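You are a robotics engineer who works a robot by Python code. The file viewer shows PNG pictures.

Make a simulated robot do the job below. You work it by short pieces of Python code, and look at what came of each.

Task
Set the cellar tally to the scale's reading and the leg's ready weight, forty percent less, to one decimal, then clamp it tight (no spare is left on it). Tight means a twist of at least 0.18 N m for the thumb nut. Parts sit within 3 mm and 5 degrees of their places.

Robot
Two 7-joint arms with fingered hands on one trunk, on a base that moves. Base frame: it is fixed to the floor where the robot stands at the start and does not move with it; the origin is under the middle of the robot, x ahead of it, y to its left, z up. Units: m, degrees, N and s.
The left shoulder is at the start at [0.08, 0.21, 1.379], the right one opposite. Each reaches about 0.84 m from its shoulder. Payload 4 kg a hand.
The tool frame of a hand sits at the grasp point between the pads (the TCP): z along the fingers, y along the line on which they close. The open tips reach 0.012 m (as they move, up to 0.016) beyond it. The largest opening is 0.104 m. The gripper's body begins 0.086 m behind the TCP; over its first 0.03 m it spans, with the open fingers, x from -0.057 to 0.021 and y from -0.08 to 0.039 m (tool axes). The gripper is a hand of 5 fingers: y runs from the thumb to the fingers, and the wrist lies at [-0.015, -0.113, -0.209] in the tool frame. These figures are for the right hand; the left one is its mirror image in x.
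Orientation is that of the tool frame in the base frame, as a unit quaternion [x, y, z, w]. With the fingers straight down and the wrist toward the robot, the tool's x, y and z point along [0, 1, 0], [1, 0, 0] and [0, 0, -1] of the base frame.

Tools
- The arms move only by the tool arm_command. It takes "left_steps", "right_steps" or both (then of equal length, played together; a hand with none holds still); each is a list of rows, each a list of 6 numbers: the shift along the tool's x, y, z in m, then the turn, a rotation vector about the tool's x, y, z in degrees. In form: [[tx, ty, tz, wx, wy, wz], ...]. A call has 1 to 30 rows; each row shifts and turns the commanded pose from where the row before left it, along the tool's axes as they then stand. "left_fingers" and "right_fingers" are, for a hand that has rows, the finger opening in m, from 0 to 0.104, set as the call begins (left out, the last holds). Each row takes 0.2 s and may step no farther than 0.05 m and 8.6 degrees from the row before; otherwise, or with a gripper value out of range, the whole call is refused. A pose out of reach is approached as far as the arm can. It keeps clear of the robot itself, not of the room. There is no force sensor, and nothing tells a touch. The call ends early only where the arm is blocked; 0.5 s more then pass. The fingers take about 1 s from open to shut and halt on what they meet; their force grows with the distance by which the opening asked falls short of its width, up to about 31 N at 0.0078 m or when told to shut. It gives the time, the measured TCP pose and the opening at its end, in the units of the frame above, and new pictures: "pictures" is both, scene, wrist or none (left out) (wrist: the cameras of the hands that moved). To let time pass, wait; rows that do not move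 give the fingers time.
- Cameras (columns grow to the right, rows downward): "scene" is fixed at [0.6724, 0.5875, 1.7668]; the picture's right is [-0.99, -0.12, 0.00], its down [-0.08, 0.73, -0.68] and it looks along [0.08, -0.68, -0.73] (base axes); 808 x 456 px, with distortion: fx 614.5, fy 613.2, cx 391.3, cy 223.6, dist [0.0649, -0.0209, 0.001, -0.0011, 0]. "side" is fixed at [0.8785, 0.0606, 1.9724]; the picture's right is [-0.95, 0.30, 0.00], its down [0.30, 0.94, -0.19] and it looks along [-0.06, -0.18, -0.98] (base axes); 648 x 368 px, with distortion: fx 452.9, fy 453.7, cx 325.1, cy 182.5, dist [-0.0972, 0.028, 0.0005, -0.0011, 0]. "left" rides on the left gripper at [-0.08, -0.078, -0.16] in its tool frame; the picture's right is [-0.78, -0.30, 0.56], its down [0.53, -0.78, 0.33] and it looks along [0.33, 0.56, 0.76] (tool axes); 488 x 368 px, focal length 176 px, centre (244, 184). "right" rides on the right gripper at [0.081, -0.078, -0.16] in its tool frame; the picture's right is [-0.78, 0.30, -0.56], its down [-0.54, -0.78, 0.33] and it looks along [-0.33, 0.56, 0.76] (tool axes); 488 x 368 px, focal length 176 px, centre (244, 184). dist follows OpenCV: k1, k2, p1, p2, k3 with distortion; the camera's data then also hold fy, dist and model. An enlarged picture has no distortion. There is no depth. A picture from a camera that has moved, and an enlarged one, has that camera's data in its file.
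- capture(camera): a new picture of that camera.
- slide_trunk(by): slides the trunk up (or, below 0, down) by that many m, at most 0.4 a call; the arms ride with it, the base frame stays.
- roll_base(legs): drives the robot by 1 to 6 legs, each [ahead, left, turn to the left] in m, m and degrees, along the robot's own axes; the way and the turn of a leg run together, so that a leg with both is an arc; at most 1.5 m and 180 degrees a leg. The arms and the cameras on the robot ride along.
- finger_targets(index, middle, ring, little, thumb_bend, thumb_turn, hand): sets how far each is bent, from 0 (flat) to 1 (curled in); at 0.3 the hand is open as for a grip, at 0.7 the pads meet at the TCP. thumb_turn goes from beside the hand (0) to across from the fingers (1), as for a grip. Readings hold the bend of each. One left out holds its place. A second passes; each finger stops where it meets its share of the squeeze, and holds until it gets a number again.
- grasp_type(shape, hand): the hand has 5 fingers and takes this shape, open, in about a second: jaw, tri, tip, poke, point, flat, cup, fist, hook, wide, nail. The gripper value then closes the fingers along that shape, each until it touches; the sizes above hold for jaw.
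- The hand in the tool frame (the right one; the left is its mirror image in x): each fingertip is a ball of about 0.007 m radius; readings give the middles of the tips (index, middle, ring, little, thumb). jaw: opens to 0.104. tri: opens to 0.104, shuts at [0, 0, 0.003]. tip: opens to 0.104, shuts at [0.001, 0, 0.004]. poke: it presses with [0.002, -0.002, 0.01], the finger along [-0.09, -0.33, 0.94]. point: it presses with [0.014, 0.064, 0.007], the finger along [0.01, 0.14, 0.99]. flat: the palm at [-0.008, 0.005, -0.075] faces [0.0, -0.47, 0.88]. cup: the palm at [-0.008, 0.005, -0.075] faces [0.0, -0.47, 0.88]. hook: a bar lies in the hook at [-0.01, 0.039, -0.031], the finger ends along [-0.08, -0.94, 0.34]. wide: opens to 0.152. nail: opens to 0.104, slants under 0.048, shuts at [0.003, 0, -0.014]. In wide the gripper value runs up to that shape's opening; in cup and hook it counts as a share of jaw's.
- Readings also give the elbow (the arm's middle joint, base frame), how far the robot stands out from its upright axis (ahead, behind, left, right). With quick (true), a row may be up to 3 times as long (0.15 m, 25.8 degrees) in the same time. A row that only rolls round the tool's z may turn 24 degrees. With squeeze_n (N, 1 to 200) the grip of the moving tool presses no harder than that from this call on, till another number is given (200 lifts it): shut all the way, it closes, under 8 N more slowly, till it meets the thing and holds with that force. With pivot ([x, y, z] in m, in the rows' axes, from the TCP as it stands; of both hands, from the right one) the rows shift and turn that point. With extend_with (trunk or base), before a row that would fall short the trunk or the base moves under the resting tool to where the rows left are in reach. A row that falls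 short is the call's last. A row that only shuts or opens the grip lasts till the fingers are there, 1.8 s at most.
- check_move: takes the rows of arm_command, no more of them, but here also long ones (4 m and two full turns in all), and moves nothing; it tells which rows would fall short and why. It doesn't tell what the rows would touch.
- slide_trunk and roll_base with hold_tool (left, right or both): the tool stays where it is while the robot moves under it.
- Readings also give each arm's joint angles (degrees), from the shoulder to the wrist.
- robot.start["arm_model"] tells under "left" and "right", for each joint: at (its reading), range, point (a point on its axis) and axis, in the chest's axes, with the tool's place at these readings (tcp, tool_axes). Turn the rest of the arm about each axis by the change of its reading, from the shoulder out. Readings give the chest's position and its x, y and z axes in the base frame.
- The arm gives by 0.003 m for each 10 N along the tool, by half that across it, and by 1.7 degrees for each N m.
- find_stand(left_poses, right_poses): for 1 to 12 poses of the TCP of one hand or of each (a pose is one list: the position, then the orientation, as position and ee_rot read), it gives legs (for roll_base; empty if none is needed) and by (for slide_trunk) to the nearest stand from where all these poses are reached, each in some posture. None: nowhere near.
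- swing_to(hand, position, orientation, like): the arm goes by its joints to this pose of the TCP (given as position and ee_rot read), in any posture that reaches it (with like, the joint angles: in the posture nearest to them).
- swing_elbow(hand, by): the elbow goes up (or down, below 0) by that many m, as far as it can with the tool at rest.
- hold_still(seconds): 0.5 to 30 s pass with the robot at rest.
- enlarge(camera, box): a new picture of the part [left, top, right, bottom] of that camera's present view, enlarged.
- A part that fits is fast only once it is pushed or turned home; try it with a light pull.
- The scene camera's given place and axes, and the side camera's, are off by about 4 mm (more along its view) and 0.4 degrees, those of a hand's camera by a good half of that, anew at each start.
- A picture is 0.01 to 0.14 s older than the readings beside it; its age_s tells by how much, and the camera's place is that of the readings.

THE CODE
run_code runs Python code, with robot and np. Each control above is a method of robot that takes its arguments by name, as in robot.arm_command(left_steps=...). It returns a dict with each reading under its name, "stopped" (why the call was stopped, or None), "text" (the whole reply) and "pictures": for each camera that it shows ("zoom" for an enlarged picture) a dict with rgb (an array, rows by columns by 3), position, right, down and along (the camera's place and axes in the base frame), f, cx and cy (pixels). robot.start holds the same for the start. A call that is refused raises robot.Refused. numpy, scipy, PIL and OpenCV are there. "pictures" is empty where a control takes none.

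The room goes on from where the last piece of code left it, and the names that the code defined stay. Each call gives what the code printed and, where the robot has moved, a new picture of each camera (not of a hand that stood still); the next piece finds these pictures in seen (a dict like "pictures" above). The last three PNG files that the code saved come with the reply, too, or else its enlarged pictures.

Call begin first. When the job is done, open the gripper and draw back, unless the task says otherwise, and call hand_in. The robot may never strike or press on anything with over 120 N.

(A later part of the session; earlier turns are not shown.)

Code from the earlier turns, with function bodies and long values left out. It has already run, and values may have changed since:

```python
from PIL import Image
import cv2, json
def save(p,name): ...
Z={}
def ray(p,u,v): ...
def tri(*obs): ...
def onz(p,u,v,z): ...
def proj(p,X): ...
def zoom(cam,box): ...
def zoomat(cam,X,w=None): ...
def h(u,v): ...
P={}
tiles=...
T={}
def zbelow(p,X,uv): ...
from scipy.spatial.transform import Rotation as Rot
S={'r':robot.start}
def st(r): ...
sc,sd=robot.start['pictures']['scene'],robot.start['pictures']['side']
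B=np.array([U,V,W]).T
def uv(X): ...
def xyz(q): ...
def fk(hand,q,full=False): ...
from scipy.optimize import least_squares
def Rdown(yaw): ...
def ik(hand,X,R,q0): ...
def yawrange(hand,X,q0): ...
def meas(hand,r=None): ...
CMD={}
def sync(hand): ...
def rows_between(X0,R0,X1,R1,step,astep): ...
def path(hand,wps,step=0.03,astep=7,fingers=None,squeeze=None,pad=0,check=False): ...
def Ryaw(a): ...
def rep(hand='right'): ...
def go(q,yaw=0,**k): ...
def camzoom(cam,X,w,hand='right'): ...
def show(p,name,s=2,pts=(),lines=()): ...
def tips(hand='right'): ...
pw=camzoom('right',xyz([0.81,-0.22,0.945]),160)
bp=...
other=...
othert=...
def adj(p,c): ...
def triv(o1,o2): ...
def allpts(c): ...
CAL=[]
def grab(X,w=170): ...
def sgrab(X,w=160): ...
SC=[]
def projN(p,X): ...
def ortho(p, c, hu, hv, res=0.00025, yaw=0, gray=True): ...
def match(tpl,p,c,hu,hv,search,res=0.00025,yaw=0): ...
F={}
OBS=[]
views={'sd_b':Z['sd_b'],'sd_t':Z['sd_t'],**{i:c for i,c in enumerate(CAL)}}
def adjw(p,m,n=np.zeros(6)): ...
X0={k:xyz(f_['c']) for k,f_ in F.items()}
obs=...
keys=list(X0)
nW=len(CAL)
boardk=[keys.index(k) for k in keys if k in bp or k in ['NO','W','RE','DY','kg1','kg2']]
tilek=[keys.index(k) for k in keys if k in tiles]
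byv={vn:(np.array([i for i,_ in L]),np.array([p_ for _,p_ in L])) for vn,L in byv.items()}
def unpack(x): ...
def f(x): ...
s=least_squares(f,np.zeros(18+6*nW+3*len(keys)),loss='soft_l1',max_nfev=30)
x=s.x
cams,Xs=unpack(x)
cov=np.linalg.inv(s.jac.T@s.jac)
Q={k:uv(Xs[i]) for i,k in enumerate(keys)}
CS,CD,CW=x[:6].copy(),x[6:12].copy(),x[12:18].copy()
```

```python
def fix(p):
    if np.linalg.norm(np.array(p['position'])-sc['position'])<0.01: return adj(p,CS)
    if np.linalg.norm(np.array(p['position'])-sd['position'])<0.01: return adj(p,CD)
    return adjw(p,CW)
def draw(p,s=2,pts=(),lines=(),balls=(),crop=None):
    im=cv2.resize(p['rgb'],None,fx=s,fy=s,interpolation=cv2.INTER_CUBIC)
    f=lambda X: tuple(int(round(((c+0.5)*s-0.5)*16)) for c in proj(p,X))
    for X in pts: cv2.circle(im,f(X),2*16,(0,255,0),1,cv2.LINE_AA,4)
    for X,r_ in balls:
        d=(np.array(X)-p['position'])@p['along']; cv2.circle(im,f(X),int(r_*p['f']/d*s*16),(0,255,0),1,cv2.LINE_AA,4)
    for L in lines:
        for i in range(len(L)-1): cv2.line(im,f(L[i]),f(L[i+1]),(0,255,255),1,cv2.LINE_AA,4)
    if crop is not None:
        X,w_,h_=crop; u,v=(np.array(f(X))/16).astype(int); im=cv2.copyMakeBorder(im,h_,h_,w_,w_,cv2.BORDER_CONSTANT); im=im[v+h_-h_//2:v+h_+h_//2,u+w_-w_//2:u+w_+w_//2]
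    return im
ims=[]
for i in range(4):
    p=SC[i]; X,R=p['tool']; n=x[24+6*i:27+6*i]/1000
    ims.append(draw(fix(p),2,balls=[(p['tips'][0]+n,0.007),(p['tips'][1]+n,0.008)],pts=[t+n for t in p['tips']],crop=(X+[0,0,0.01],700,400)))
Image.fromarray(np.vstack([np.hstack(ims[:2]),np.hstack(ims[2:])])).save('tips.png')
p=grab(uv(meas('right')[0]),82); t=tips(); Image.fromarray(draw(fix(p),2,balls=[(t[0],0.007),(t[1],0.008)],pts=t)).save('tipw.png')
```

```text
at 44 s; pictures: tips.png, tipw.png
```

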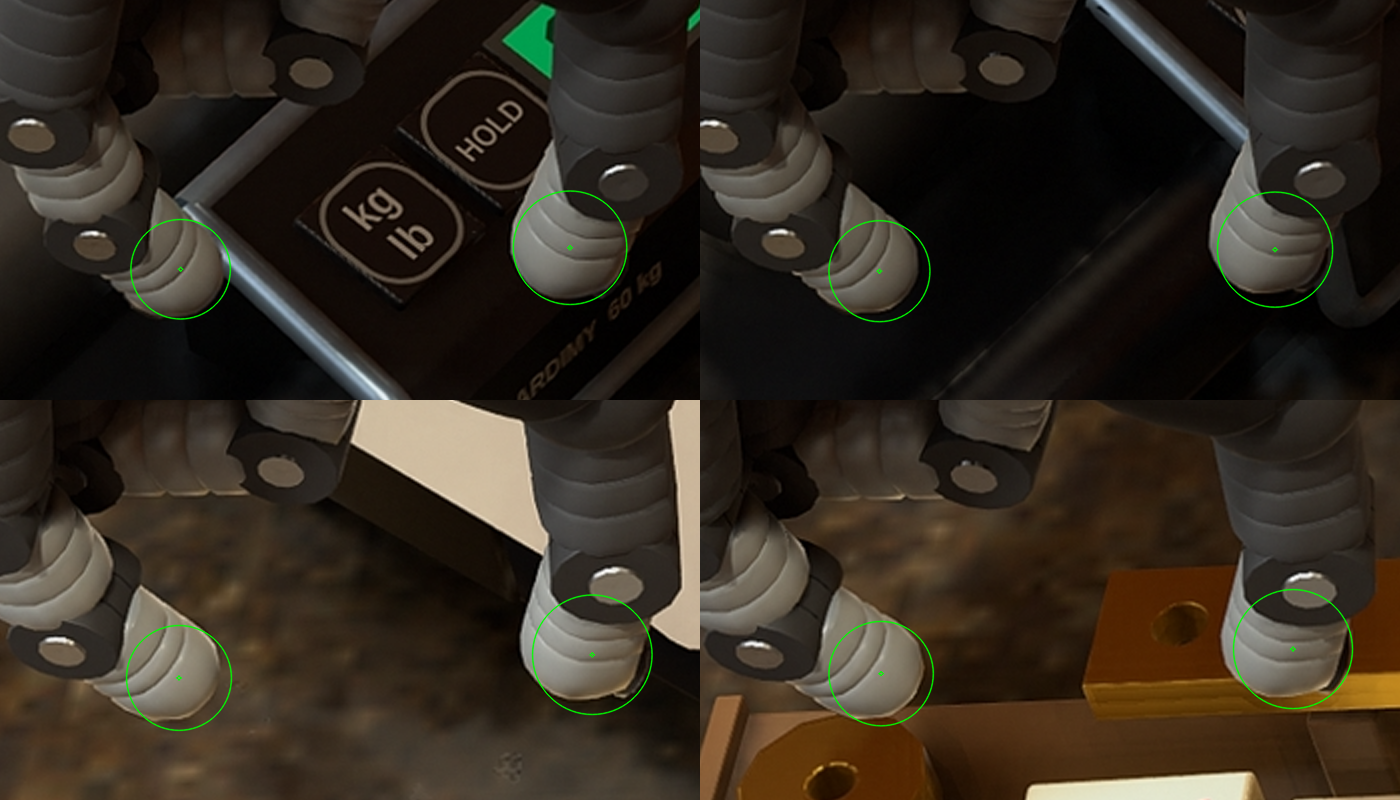

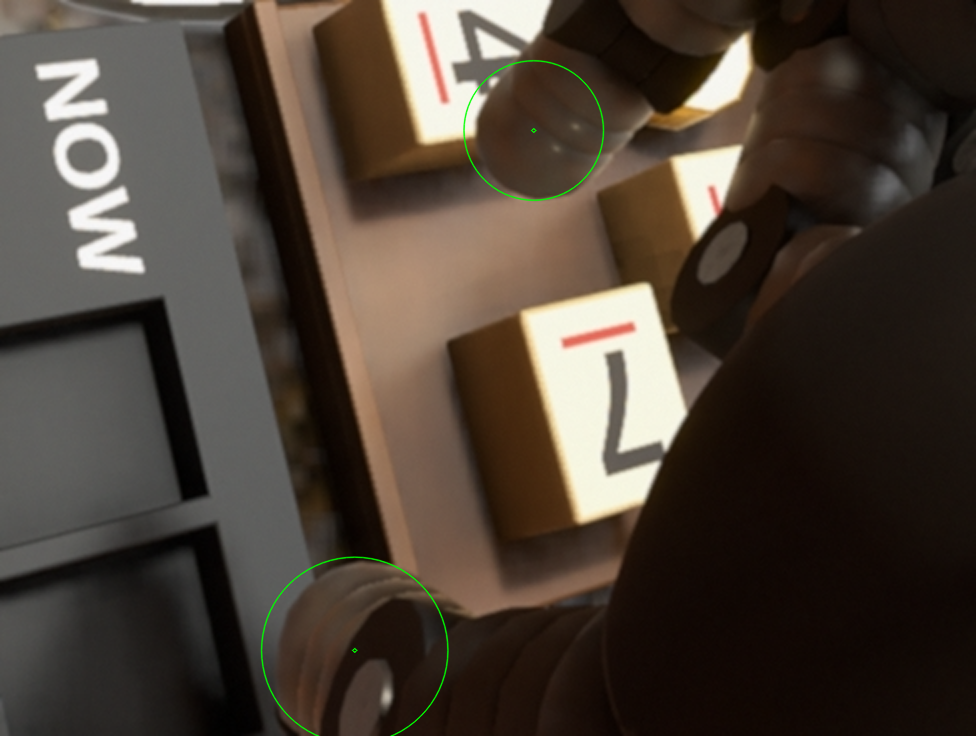

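```python
ZB=0.9397; ZT=0.9457
for k in ['sc_b','sc_t']: Z[k+'f']=fix(Z[k])
Z['sd_bf']=fix(Z['sd_b']); Z['sd_tf']=fix(Z['sd_t'])
TY={}
for k,f_ in F.items():
    f_['c']=Q[k].copy(); f_['yaw']=0
    if k in tiles:
        C=np.array([uv(onz(Z['sc_tf'],*h(*px),ZT)) for px in tiles[k][0]]); C2=np.array([uv(onz(Z['sd_tf'],*h(*px),ZT)) for px in tiles[k][1]])
        C3=(C+C2)/2; e1=(C3[0]-C3[1]+C3[3]-C3[2])/2; e2=(C3[3]-C3[0]+C3[2]-C3[1])/2
        f_['yaw']=(np.degrees(np.arctan2(e1[1],e1[0]))+np.degrees(np.arctan2(e2[1],e2[0]))-90)/2
        print(k,C.mean(0),C2.mean(0),np.linalg.norm(e1).round(4),np.linalg.norm(e2).round(4),round(f_['yaw'],2))
        f_['c']=C3.mean(0)
    f_['tpl']=cv2.GaussianBlur(ortho(Z[f_['ref']+'f'],f_['c'],f_['hu'],f_['hv'],yaw=f_['yaw']),(0,0),1.0)
POCK={'N1':(0.8230,-0.1997),'N2':(0.8229,-0.2307),'N3':(0.8226,-0.2678),'R1':(0.7748,-0.2306),'R2':(0.7746,-0.2676)}
def rect(c,lu,lv,yaw=0):
    a=np.radians(yaw); e1=np.array([np.cos(a),np.sin(a),0]); e2=np.array([-np.sin(a),np.cos(a),0]); c=np.array(c)
    return [xyz(c+i*e1*lu/2+j*e2*lv/2) for i,j in [(1,1),(1,-1),(-1,-1),(-1,1),(1,1)]]
ims=[]
for p in [Z['sd_bf'],Z['sc_bf'],cams[1]]:
    im=ortho(p,(0.799,-0.235,ZB),0.05,0.06,res=0.0002,gray=False); im=np.clip(im.astype(float)*1.8,0,255).astype(np.uint8)
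    for k,(a_,b_) in POCK.items():
        for X in rect((a_,b_,ZB),0.0331,0.027,-0.3)[:4]:
            q=uv(X); cv2.circle(im,(int(round((300-(q[1]+0.235)/0.0002)*16)),int(round((250-(q[0]-0.799)/0.0002)*16))),32,(0,255,0),1,cv2.LINE_AA,4)
    ims.append(im)
Image.fromarray(np.hstack(ims)).save('pock.png')
CMD['right']=(CMD['right'][0]+xyz([-0.0011,-0.0012,-0.0019]),CMD['right'][1])
go([0.90,-0.18,1.03],0); go([1.087,-0.158,0.975],0,fingers=0.036,pad=2); rep(); print(S['r']['right_fingertips'])
```

```text
7far [ 1.1307 -0.1807  0.9457] [ 1.1307 -0.1812  0.9457] 0.0317 0.0263 -5.45
1a [ 1.0893 -0.1963  0.9457] [ 1.0893 -0.1967  0.9457] 0.0319 0.0262 0.89
1b [ 1.0873 -0.1599  0.9457] [ 1.0872 -0.1604  0.9457] 0.0316 0.0262 0.23
8 [ 1.0518 -0.1911  0.9457] [ 1.0514 -0.1913  0.9457] 0.0317 0.026 -0.23
6 [ 1.0401 -0.1596  0.9457] [ 1.04   -0.1602  0.9457] 0.0318 0.0263 0.26
2 [ 0.9929 -0.1932  0.9457] [ 0.993  -0.1938  0.9457] 0.0318 0.0259 -0.19
1c [ 0.9932 -0.1595  0.9457] [ 0.9932 -0.1598  0.9457] 0.0318 0.026 0.39
0 [ 0.9461 -0.1931  0.9457] [ 0.9461 -0.1935  0.9457] 0.032 0.0258 0.51
7near [ 0.9059 -0.2151  0.9457] [ 0.9057 -0.2154  0.9457] 0.0257 0.0319 -0.16
4 [ 0.8993 -0.1589  0.9457] [ 0.8994 -0.1593  0.9457] 0.0317 0.0259 -0.17
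right uv [ 1.0879 -0.1572  0.9727] yaw 0.03 err mm [ 0.9  0.8 -2.3] rot err [-0.07  0.09  0.03] gap 0.0345 q [-7.3, 43.5, 0.1, 63.3, -5.0, -70.2, 7.8] chest [0.4227, 0.0497, 1.3096]
[[0.0002, 0.0256, 0.0039], [-0.0086, -0.0048, -0.0481], [-0.0246, -0.007, -0.0559], [-0.0362, -0.0082, -0.0612], [-0.0002, -0.0257, 0.0027]]
at 48 s; pictures: scene, right, side, pock.png
```

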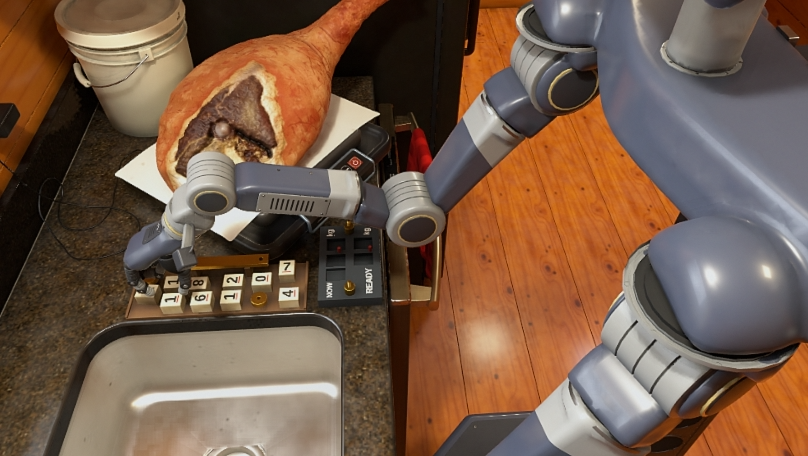

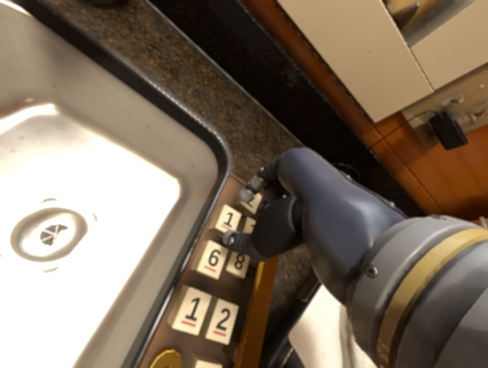

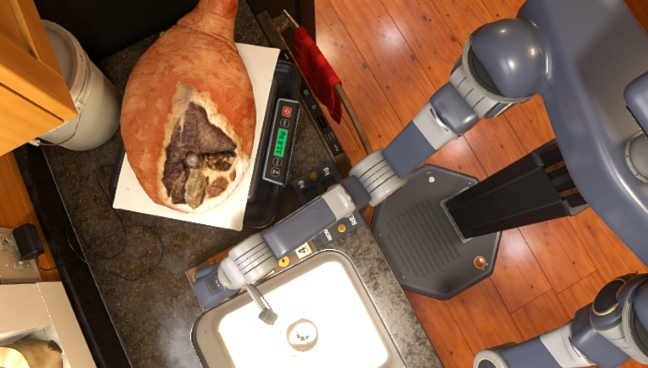

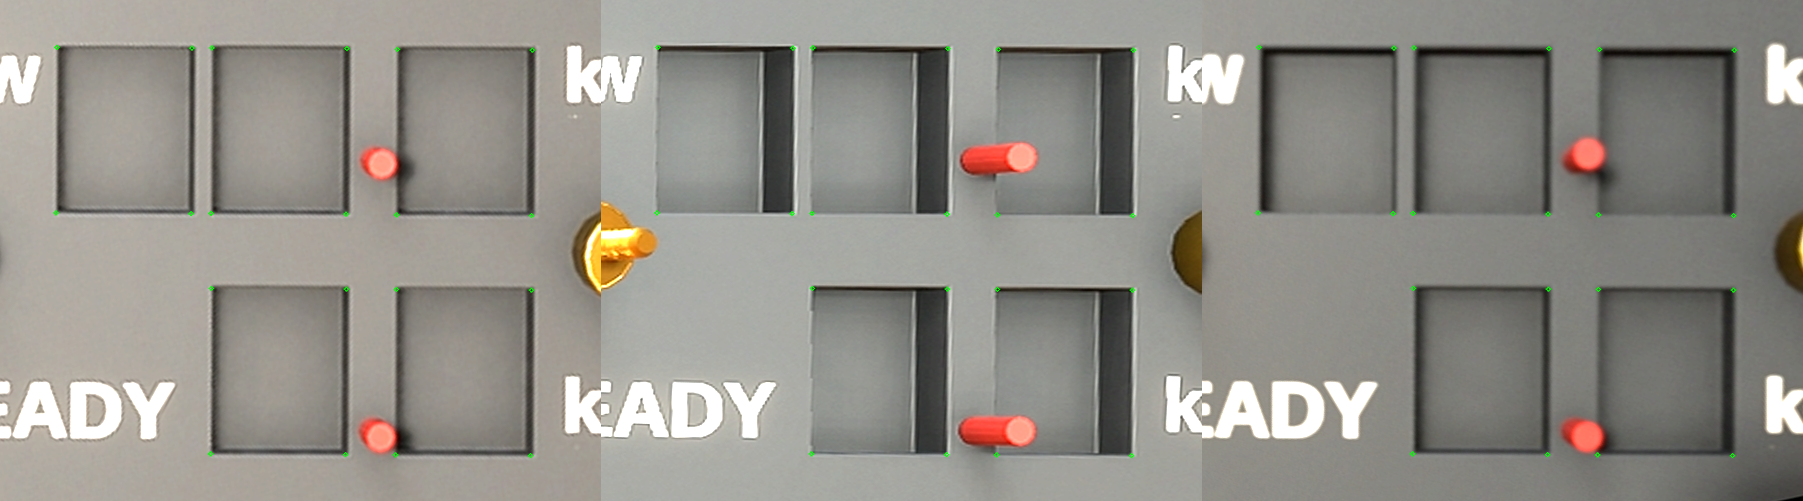

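```python
STATIC=set(F)
def refine(p,feats=None,thr=0.88,verbose=False):
    q=fix(p); L=[]
    for k in (feats or STATIC):
        f_=F[k]; px=proj(q,xyz(f_['c']))
        if not(15<px[0]<p['rgb'].shape[1]-15 and 15<px[1]<p['rgb'].shape[0]-15): continue
        c,s_=match(f_['tpl'],q,f_['c'],f_['hu'],f_['hv'],0.005,yaw=f_['yaw'])
        if s_>thr: L.append((k,xyz(f_['c']),proj(q,xyz(c)),c-f_['c']))
    if verbose: print([(k,(d[:2]*1000).round(1)) for k,_,_,d in L])
    if not L: return q,None
    Xs=np.array([l[1] for l in L]); px=np.array([l[2] for l in L])
    g=lambda n: np.r_[((projN(adj(q,n),Xs)-px)/0.3).ravel(),n/[.8,.8,.6,.1,.1,.1]]
    n=least_squares(g,np.zeros(6),loss='soft_l1').x; q2=adj(q,n)
    X,R=p['tool']; dR=Rot.from_rotvec(np.radians(n[3:])).as_matrix()
    q2['tool']=(q2['position']+dR@(X-q['position']),dR@R); q2['used']=[l[0] for l in L]
    return q2,n
def look(c=None,w=170,lines=(),name='look.png',tipsdraw=False,wz=90):
    X,R=meas('right'); c=uv(X) if c is None else np.array(c)
    cw=c+[-0.02,0.025,0]
    pw=grab(cw,w); q,n=refine(pw); ps=fix(sgrab(c,135)); pz=grab(c,wz); pz=fix(pz)
    for k in ['position','right','down','along','tool']: pz[k]=q[k]
    Xv=q['tool'][0]
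    print('tool by vision',uv(Xv),'cmd',uv(CMD['right'][0]),'read',uv(X),q.get('used'))
    t=np.array(S['r']['right_fingertips']); tp=[Xv+q['tool'][1]@t[0],Xv+q['tool'][1]@t[4]]
    print('tips',uv(tp[0]),uv(tp[1]),'gap',S['r']['right_finger_gap'])
    S['views']=(ps,pz,q); S['c']=c
    render(lines,name,[(tp[0],0.006),(tp[1],0.0073)] if tipsdraw else ())
    return ps,pz,q
def render(lines=(),name='look.png',balls=()):
    ps,pz,q=S['views']
    a=draw(ps,2,lines=lines,balls=balls,crop=(xyz(S['c']),900,736)); b=draw(pz,2,lines=lines,balls=balls)
    Image.fromarray(np.hstack([a,b[:736]])).save(name)
go([1.087,-0.158,0.962],0,pad=1)
_=look(tipsdraw=True,c=[1.087,-0.158,0.95])
```

```text
tool by vision [ 1.0888 -0.1567  0.9613] cmd [ 1.087 -0.158  0.962] read [ 1.0888 -0.1567  0.9613] None
tips [ 1.1144 -0.1565  0.9574] [ 1.0631 -0.1569  0.9586] gap 0.0345
at 50 s; pictures: scene, right, side, look.png
```

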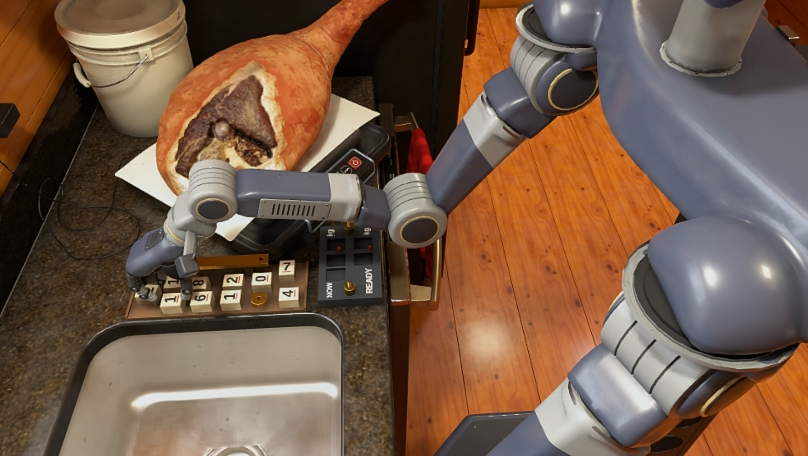

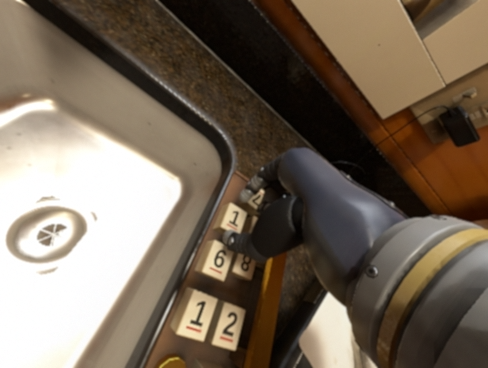

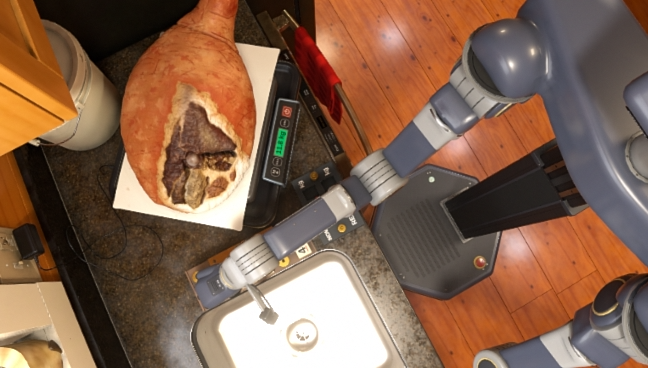

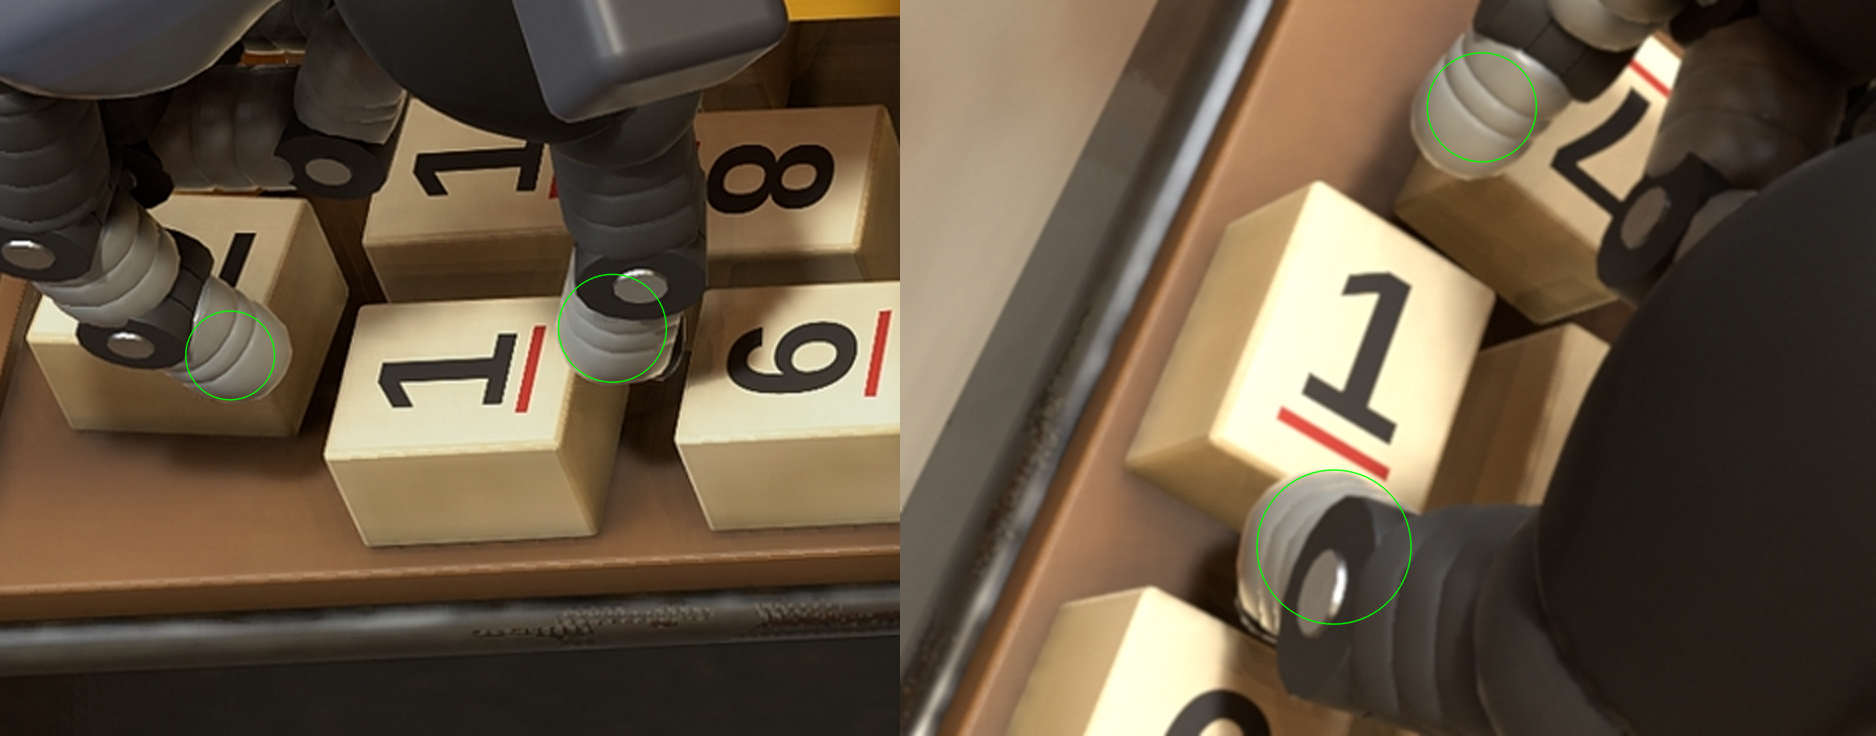

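```python
ps,pz,q=S['views']
for k in ['6','1b','1c','2','8']:
    f_=F[k]; print(k,proj(q,xyz(f_['c'])),match(f_['tpl'],q,f_['c'],f_['hu'],f_['hv'],0.005,yaw=f_['yaw']),match(f_['tpl'],ps,f_['c'],f_['hu'],f_['hv'],0.005,yaw=f_['yaw']))
save(q,'dbg.png'); print(STATIC)
```

```text
6 [270.4064 282.7837] (array([ 1.0393, -0.1585,  0.9457]), 0.7031936049461365) (array([ 1.04  , -0.1598,  0.9457]), 0.7580897212028503)
1b [314.4093 164.5193] (array([ 1.0864, -0.1587,  0.9457]), 0.8246436715126038) (array([ 1.0872, -0.1601,  0.9457]), 0.9128625392913818)
1c [211.7045 440.4632] (None, 0) (array([ 0.9933, -0.1595,  0.9457]), 0.7458234429359436)
2 [301.3027 471.1453] (None, 0) (array([ 0.9929, -0.1934,  0.9457]), 0.5054521560668945)
8 [347.9812 283.9791] (array([ 1.051 , -0.1897,  0.9457]), 0.4872662425041199) (array([ 1.0516, -0.1912,  0.9457]), 0.622802734375)
{'W', '7far', 'kg2', '7near', '2', '0', '1b', '8', 'NO', 'DY', '6', 'kg1', '1c', '1a', 'RE', '4'}
at 50 s; pictures: dbg.png
```

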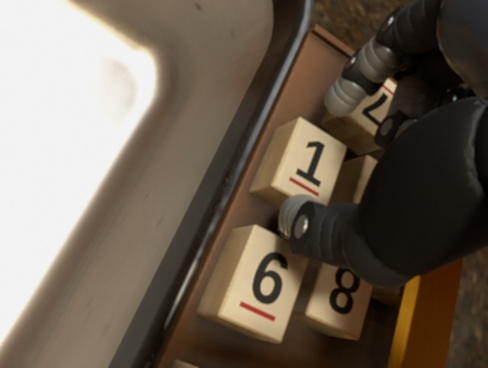

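```python
rows=[]
for k in ['6','1b']:
    f_=F[k]; rows.append(np.hstack([f_['tpl'],ortho(ps,f_['c'],f_['hu'],f_['hv'],yaw=f_['yaw']),ortho(q,f_['c'],f_['hu'],f_['hv'],yaw=f_['yaw'])]))
Image.fromarray(cv2.resize(np.vstack(rows).astype(np.uint8),None,fx=3,fy=3)).save('dbg.png')
```

```text
at 50 s; pictures: dbg.png
```

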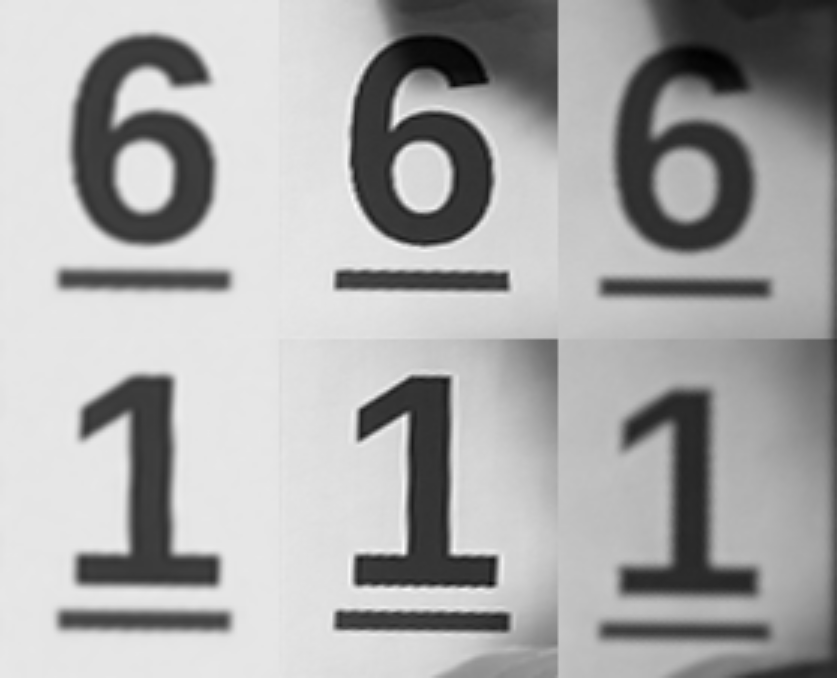

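```python
def bpf(im):
    L=np.log(np.maximum(im,0)+12); return cv2.GaussianBlur(L,(0,0),1.0)-cv2.GaussianBlur(L,(0,0),3.5)
def mktpl(p,c,hu,hv,yaw=0):
    return bpf(ortho(p,c,hu+0.002,hv+0.002,yaw=yaw))[8:-8,8:-8].copy()
def match(tpl,p,c,hu,hv,search,res=0.00025,yaw=0):
    im=bpf(ortho(p,c,hu+search,hv+search,res,yaw)); M=cv2.matchTemplate(im,tpl,cv2.TM_CCOEFF_NORMED)
    i,j=np.unravel_index(np.argmax(M),M.shape); sc_=M[i,j]
    if not(0<i<M.shape[0]-1 and 0<j<M.shape[1]-1): return None,0
    di=0.5*(M[i-1,j]-M[i+1,j])/(M[i-1,j]-2*M[i,j]+M[i+1,j]); dj=0.5*(M[i,j-1]-M[i,j+1])/(M[i,j-1]-2*M[i,j]+M[i,j+1])
    a=np.radians(yaw); e1=np.array([np.cos(a),np.sin(a),0]); e2=np.array([-np.sin(a),np.cos(a),0])
    return np.array(c)-(i+di-(M.shape[0]-1)/2)*res*e1-(j+dj-(M.shape[1]-1)/2)*res*e2, float(sc_)
for k,f_ in F.items():
    if k in tiles: f_['hu'],f_['hv']=(.009,.0135) if k=='7near' else (.0135,.009)
    f_['tpl']=mktpl(Z[f_['ref']+'f'],f_['c'],f_['hu'],f_['hv'],f_['yaw'])
for k in ['6','1b','1c','2','8']:
    f_=F[k]; print(k,match(f_['tpl'],q,f_['c'],f_['hu'],f_['hv'],0.005,yaw=f_['yaw']),match(f_['tpl'],ps,f_['c'],f_['hu'],f_['hv'],0.005,yaw=f_['yaw']))
refine.__defaults__=(None,0.7,False)
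_=look(tipsdraw=True,c=[1.087,-0.158,0.95])
```

```text
6 (array([ 1.0393, -0.1585,  0.9457]), 0.8526219129562378) (array([ 1.04  , -0.1598,  0.9457]), 0.9699261784553528)
1b (array([ 1.0863, -0.1587,  0.9457]), 0.8007175922393799) (array([ 1.0872, -0.1601,  0.9457]), 0.9715732932090759)
1c (None, 0) (array([ 0.9931, -0.1595,  0.9457]), 0.7448938488960266)
2 (None, 0) (array([ 0.9929, -0.1934,  0.9457]), 0.8127607107162476)
8 (array([ 1.0509, -0.1896,  0.9457]), 0.5568826198577881) (array([ 1.0515, -0.1911,  0.9457]), 0.8461600542068481)
tool by vision [ 1.0894 -0.1578  0.9619] cmd [ 1.087 -0.158  0.962] read [ 1.0888 -0.1567  0.9613] ['1b', '6']
tips [ 1.115  -0.1576  0.958 ] [ 1.0637 -0.158   0.9593] gap 0.0345
at 50 s; pictures: look.png
```

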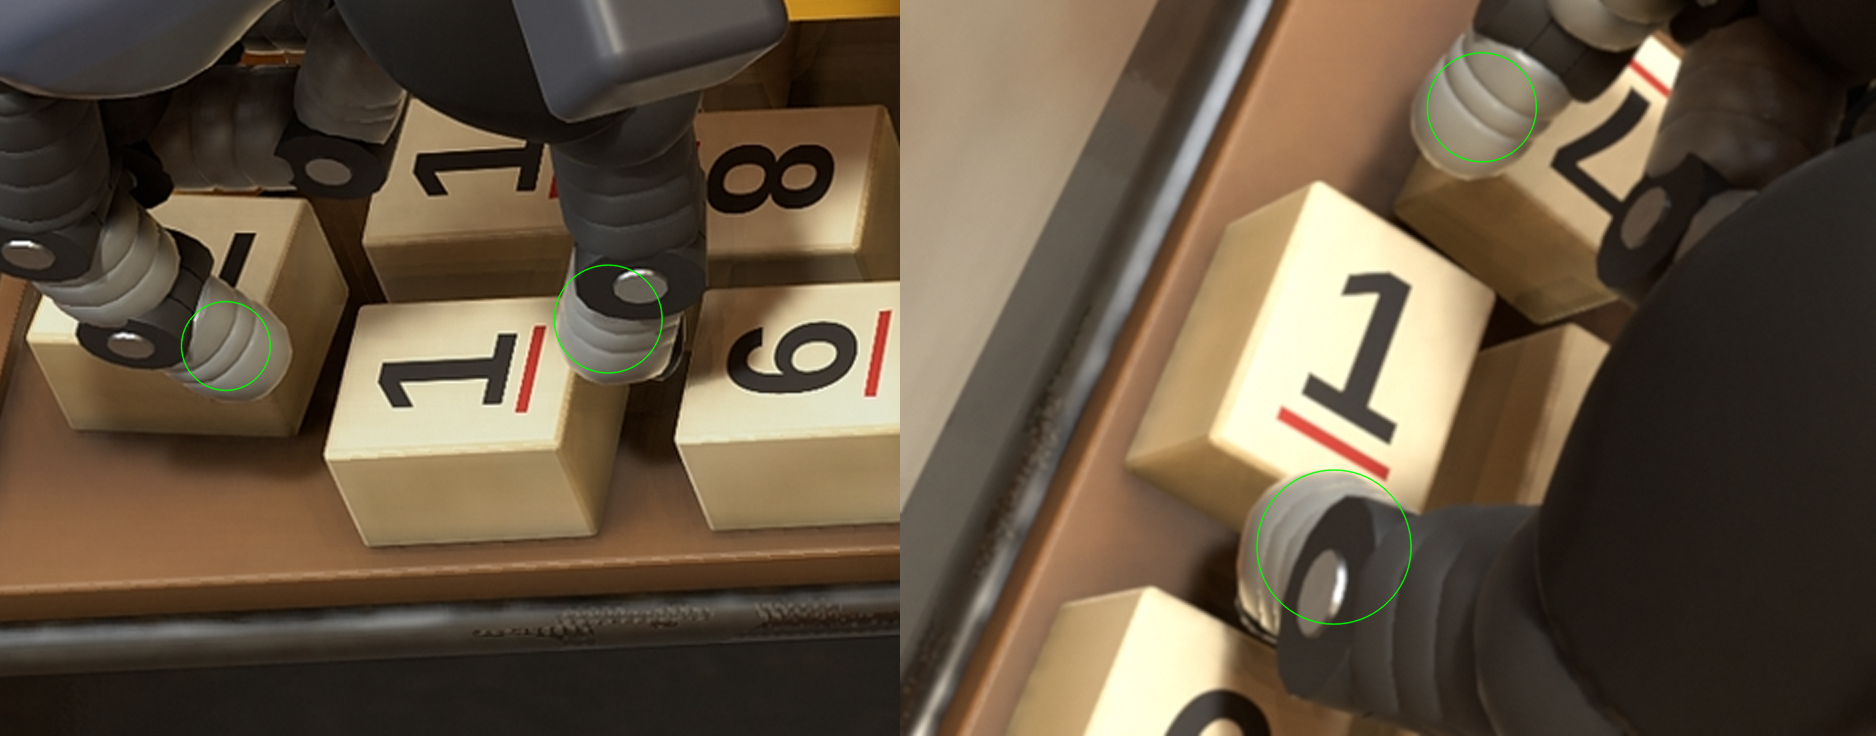

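```python
def rel(du=0,dv=0,dz=0,dyaw=0,hand='right',**k):
    X,R=CMD[hand]; return path(hand,[(X+xyz([du,dv,dz]),Rot.from_euler('z',dyaw,degrees=True).as_matrix()@R)],**k)
STATIC-={'1b'}
rel(0.0005,-0.0005,-0.0115,step=0.004,pad=1); _=look(tipsdraw=True,c=[1.087,-0.158,0.95],name='l1.png')
rel(0.005,0,0,step=0.002,pad=1); _=look(tipsdraw=True,c=[1.087,-0.158,0.95],name='l2.png')
```

```text
tool by vision [ 1.0901 -0.1594  0.9505] cmd [ 1.0875 -0.1585  0.9505] read [ 1.0888 -0.159   0.9503] ['6']
tips [ 1.1157 -0.1592  0.9466] [ 1.0644 -0.1596  0.9478] gap 0.0345
tool by vision [ 1.0961 -0.1591  0.9511] cmd [ 1.0925 -0.1585  0.9505] read [ 1.0946 -0.1581  0.9508] ['6']
tips [ 1.1217 -0.1589  0.9472] [ 1.0704 -0.1594  0.9485] gap 0.0346
at 51 s; pictures: scene, right, side, l1.png, l2.png
```

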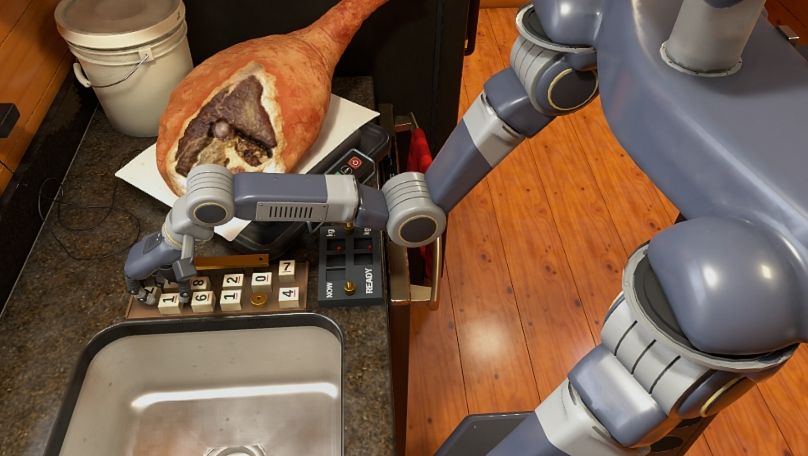

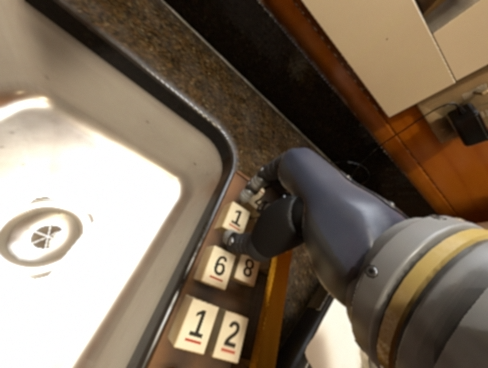

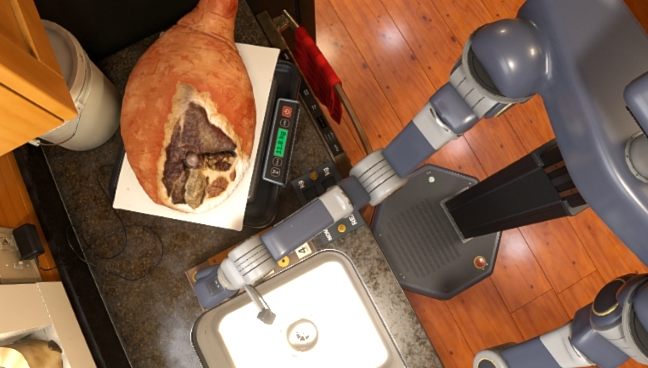

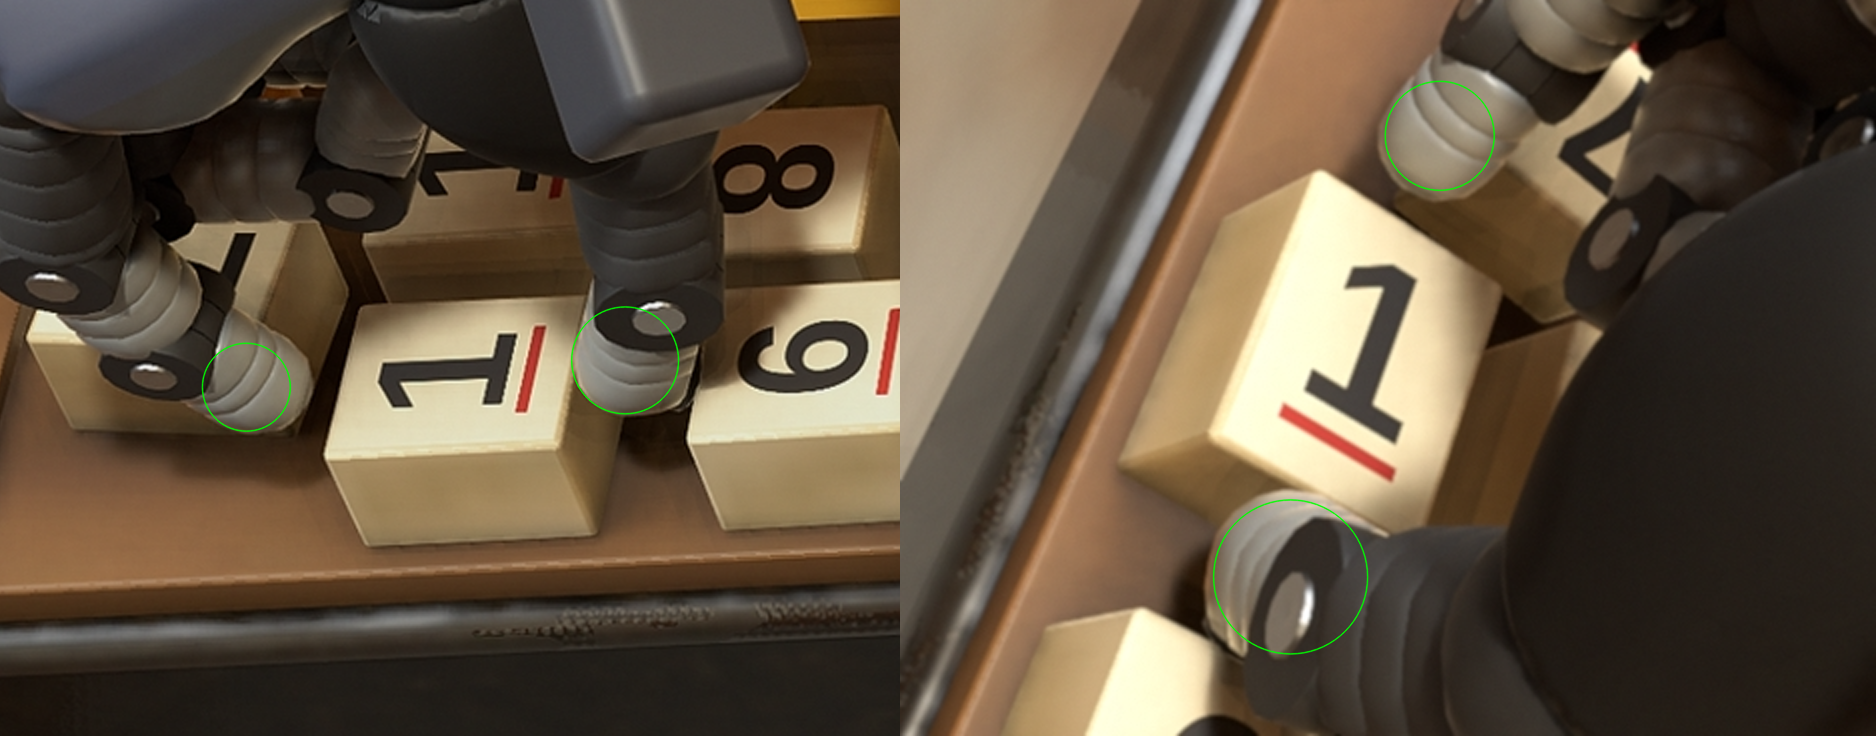

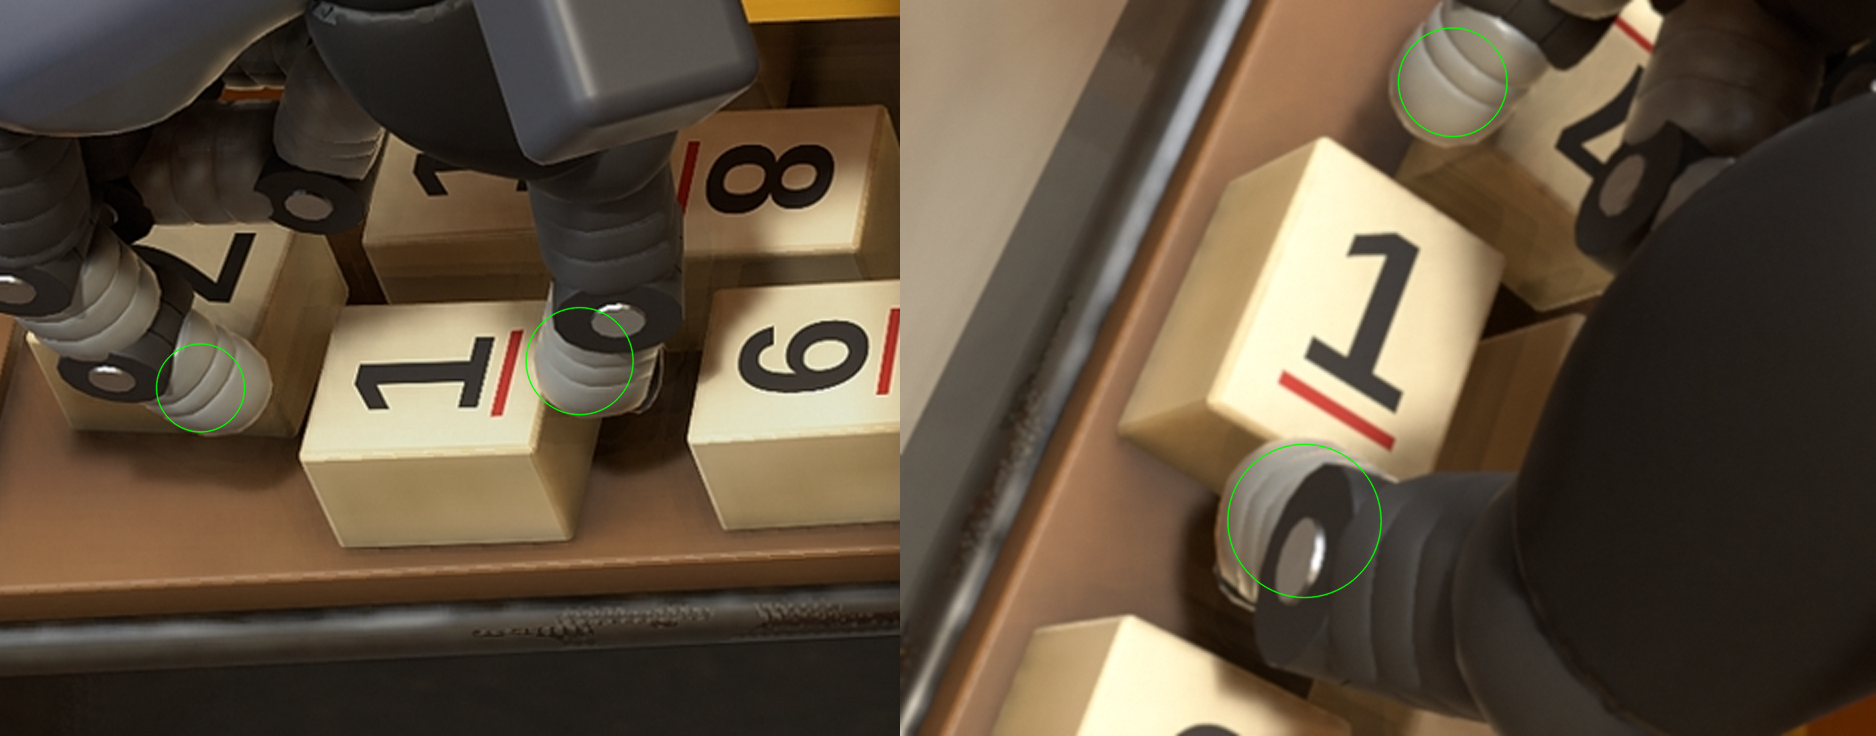

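```python
def findtile(k,p,c,yaw,search=0.006,ys=6):
    f_=F[k]; best=[]
    Y=np.arange(-ys,ys+0.1,1.0)+yaw
    for a in Y: best.append(match(f_['tpl'],p,c,f_['hu'],f_['hv'],search,yaw=a))
    s_=np.array([b[1] for b in best]); i=int(np.argmax(s_))
    if best[i][0] is None: return None,None,0
    a=Y[i]
    if 0<i<len(Y)-1: a+=0.5*(s_[i-1]-s_[i+1])/(s_[i-1]-2*s_[i]+s_[i+1])
    return best[i][0],a,s_[i]
def track(ks,p=None,search=0.008):
    for k in ks:
        pp=p or fix(sgrab(F[k]['c'],135))
        c,a,s_=findtile(k,pp,F[k]['c'],F[k]['yaw'],search)
        print(k,c,None if a is None else round(a,1),round(s_,2))
        if s_>0.7: F[k]['c'],F[k]['yaw']=c,a
rel(0.002,0,0,step=0.002); rel(-0.001,0,-0.003,step=0.002); rel(-0.0005,0,-0.003,step=0.002,pad=1)
track(['6','1b']); _=look(tipsdraw=True,c=[1.087,-0.158,0.95],name='l1.png')
rel(fingers=0.0,squeeze=8,pad=6); rep(); print(S['r']['right_fingertips'])
track(['6','1b']); _=look(tipsdraw=True,c=[1.087,-0.158,0.95],name='l2.png')
```

```text
6 [ 1.0385 -0.1599  0.9457] 0.7 0.96
1b [ 1.0924 -0.16    0.9457] -1.1 0.97
tool by vision [ 1.0936 -0.1605  0.9444] cmd [ 1.093  -0.1585  0.9445] read [ 1.0941 -0.16    0.9443] ['6']
tips [ 1.1192 -0.1603  0.9404] [ 1.0679 -0.1607  0.9417] gap 0.0346
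right uv [ 1.0942 -0.1599  0.9445] yaw 0.03 err mm [ 1.2 -1.4  0. ] rot err [-0.07  0.09  0.03] gap 0.0289 q [-7.0, 42.7, 0.1, 58.8, -4.9, -64.9, 8.0] chest [0.4234, 0.0492, 1.3104]
[[0.0005, 0.0207, 0.0037], [-0.0093, -0.0034, -0.0584], [-0.0246, -0.0052, -0.0648], [-0.0377, -0.0059, -0.0699], [0.0003, -0.0207, 0.0027]]
6 [ 1.0385 -0.1599  0.9457] 1.0 0.98
1b [ 1.0942 -0.1608  0.9457] -1.5 0.98
tool by vision [ 1.0938 -0.1604  0.9446] cmd [ 1.093  -0.1585  0.9445] read [ 1.0942 -0.1599  0.9445] ['6']
tips [ 1.1144 -0.1599  0.9408] [ 1.073  -0.1601  0.9419] gap 0.0289
at 56 s; pictures: scene, right, side, l1.png, l2.png
```

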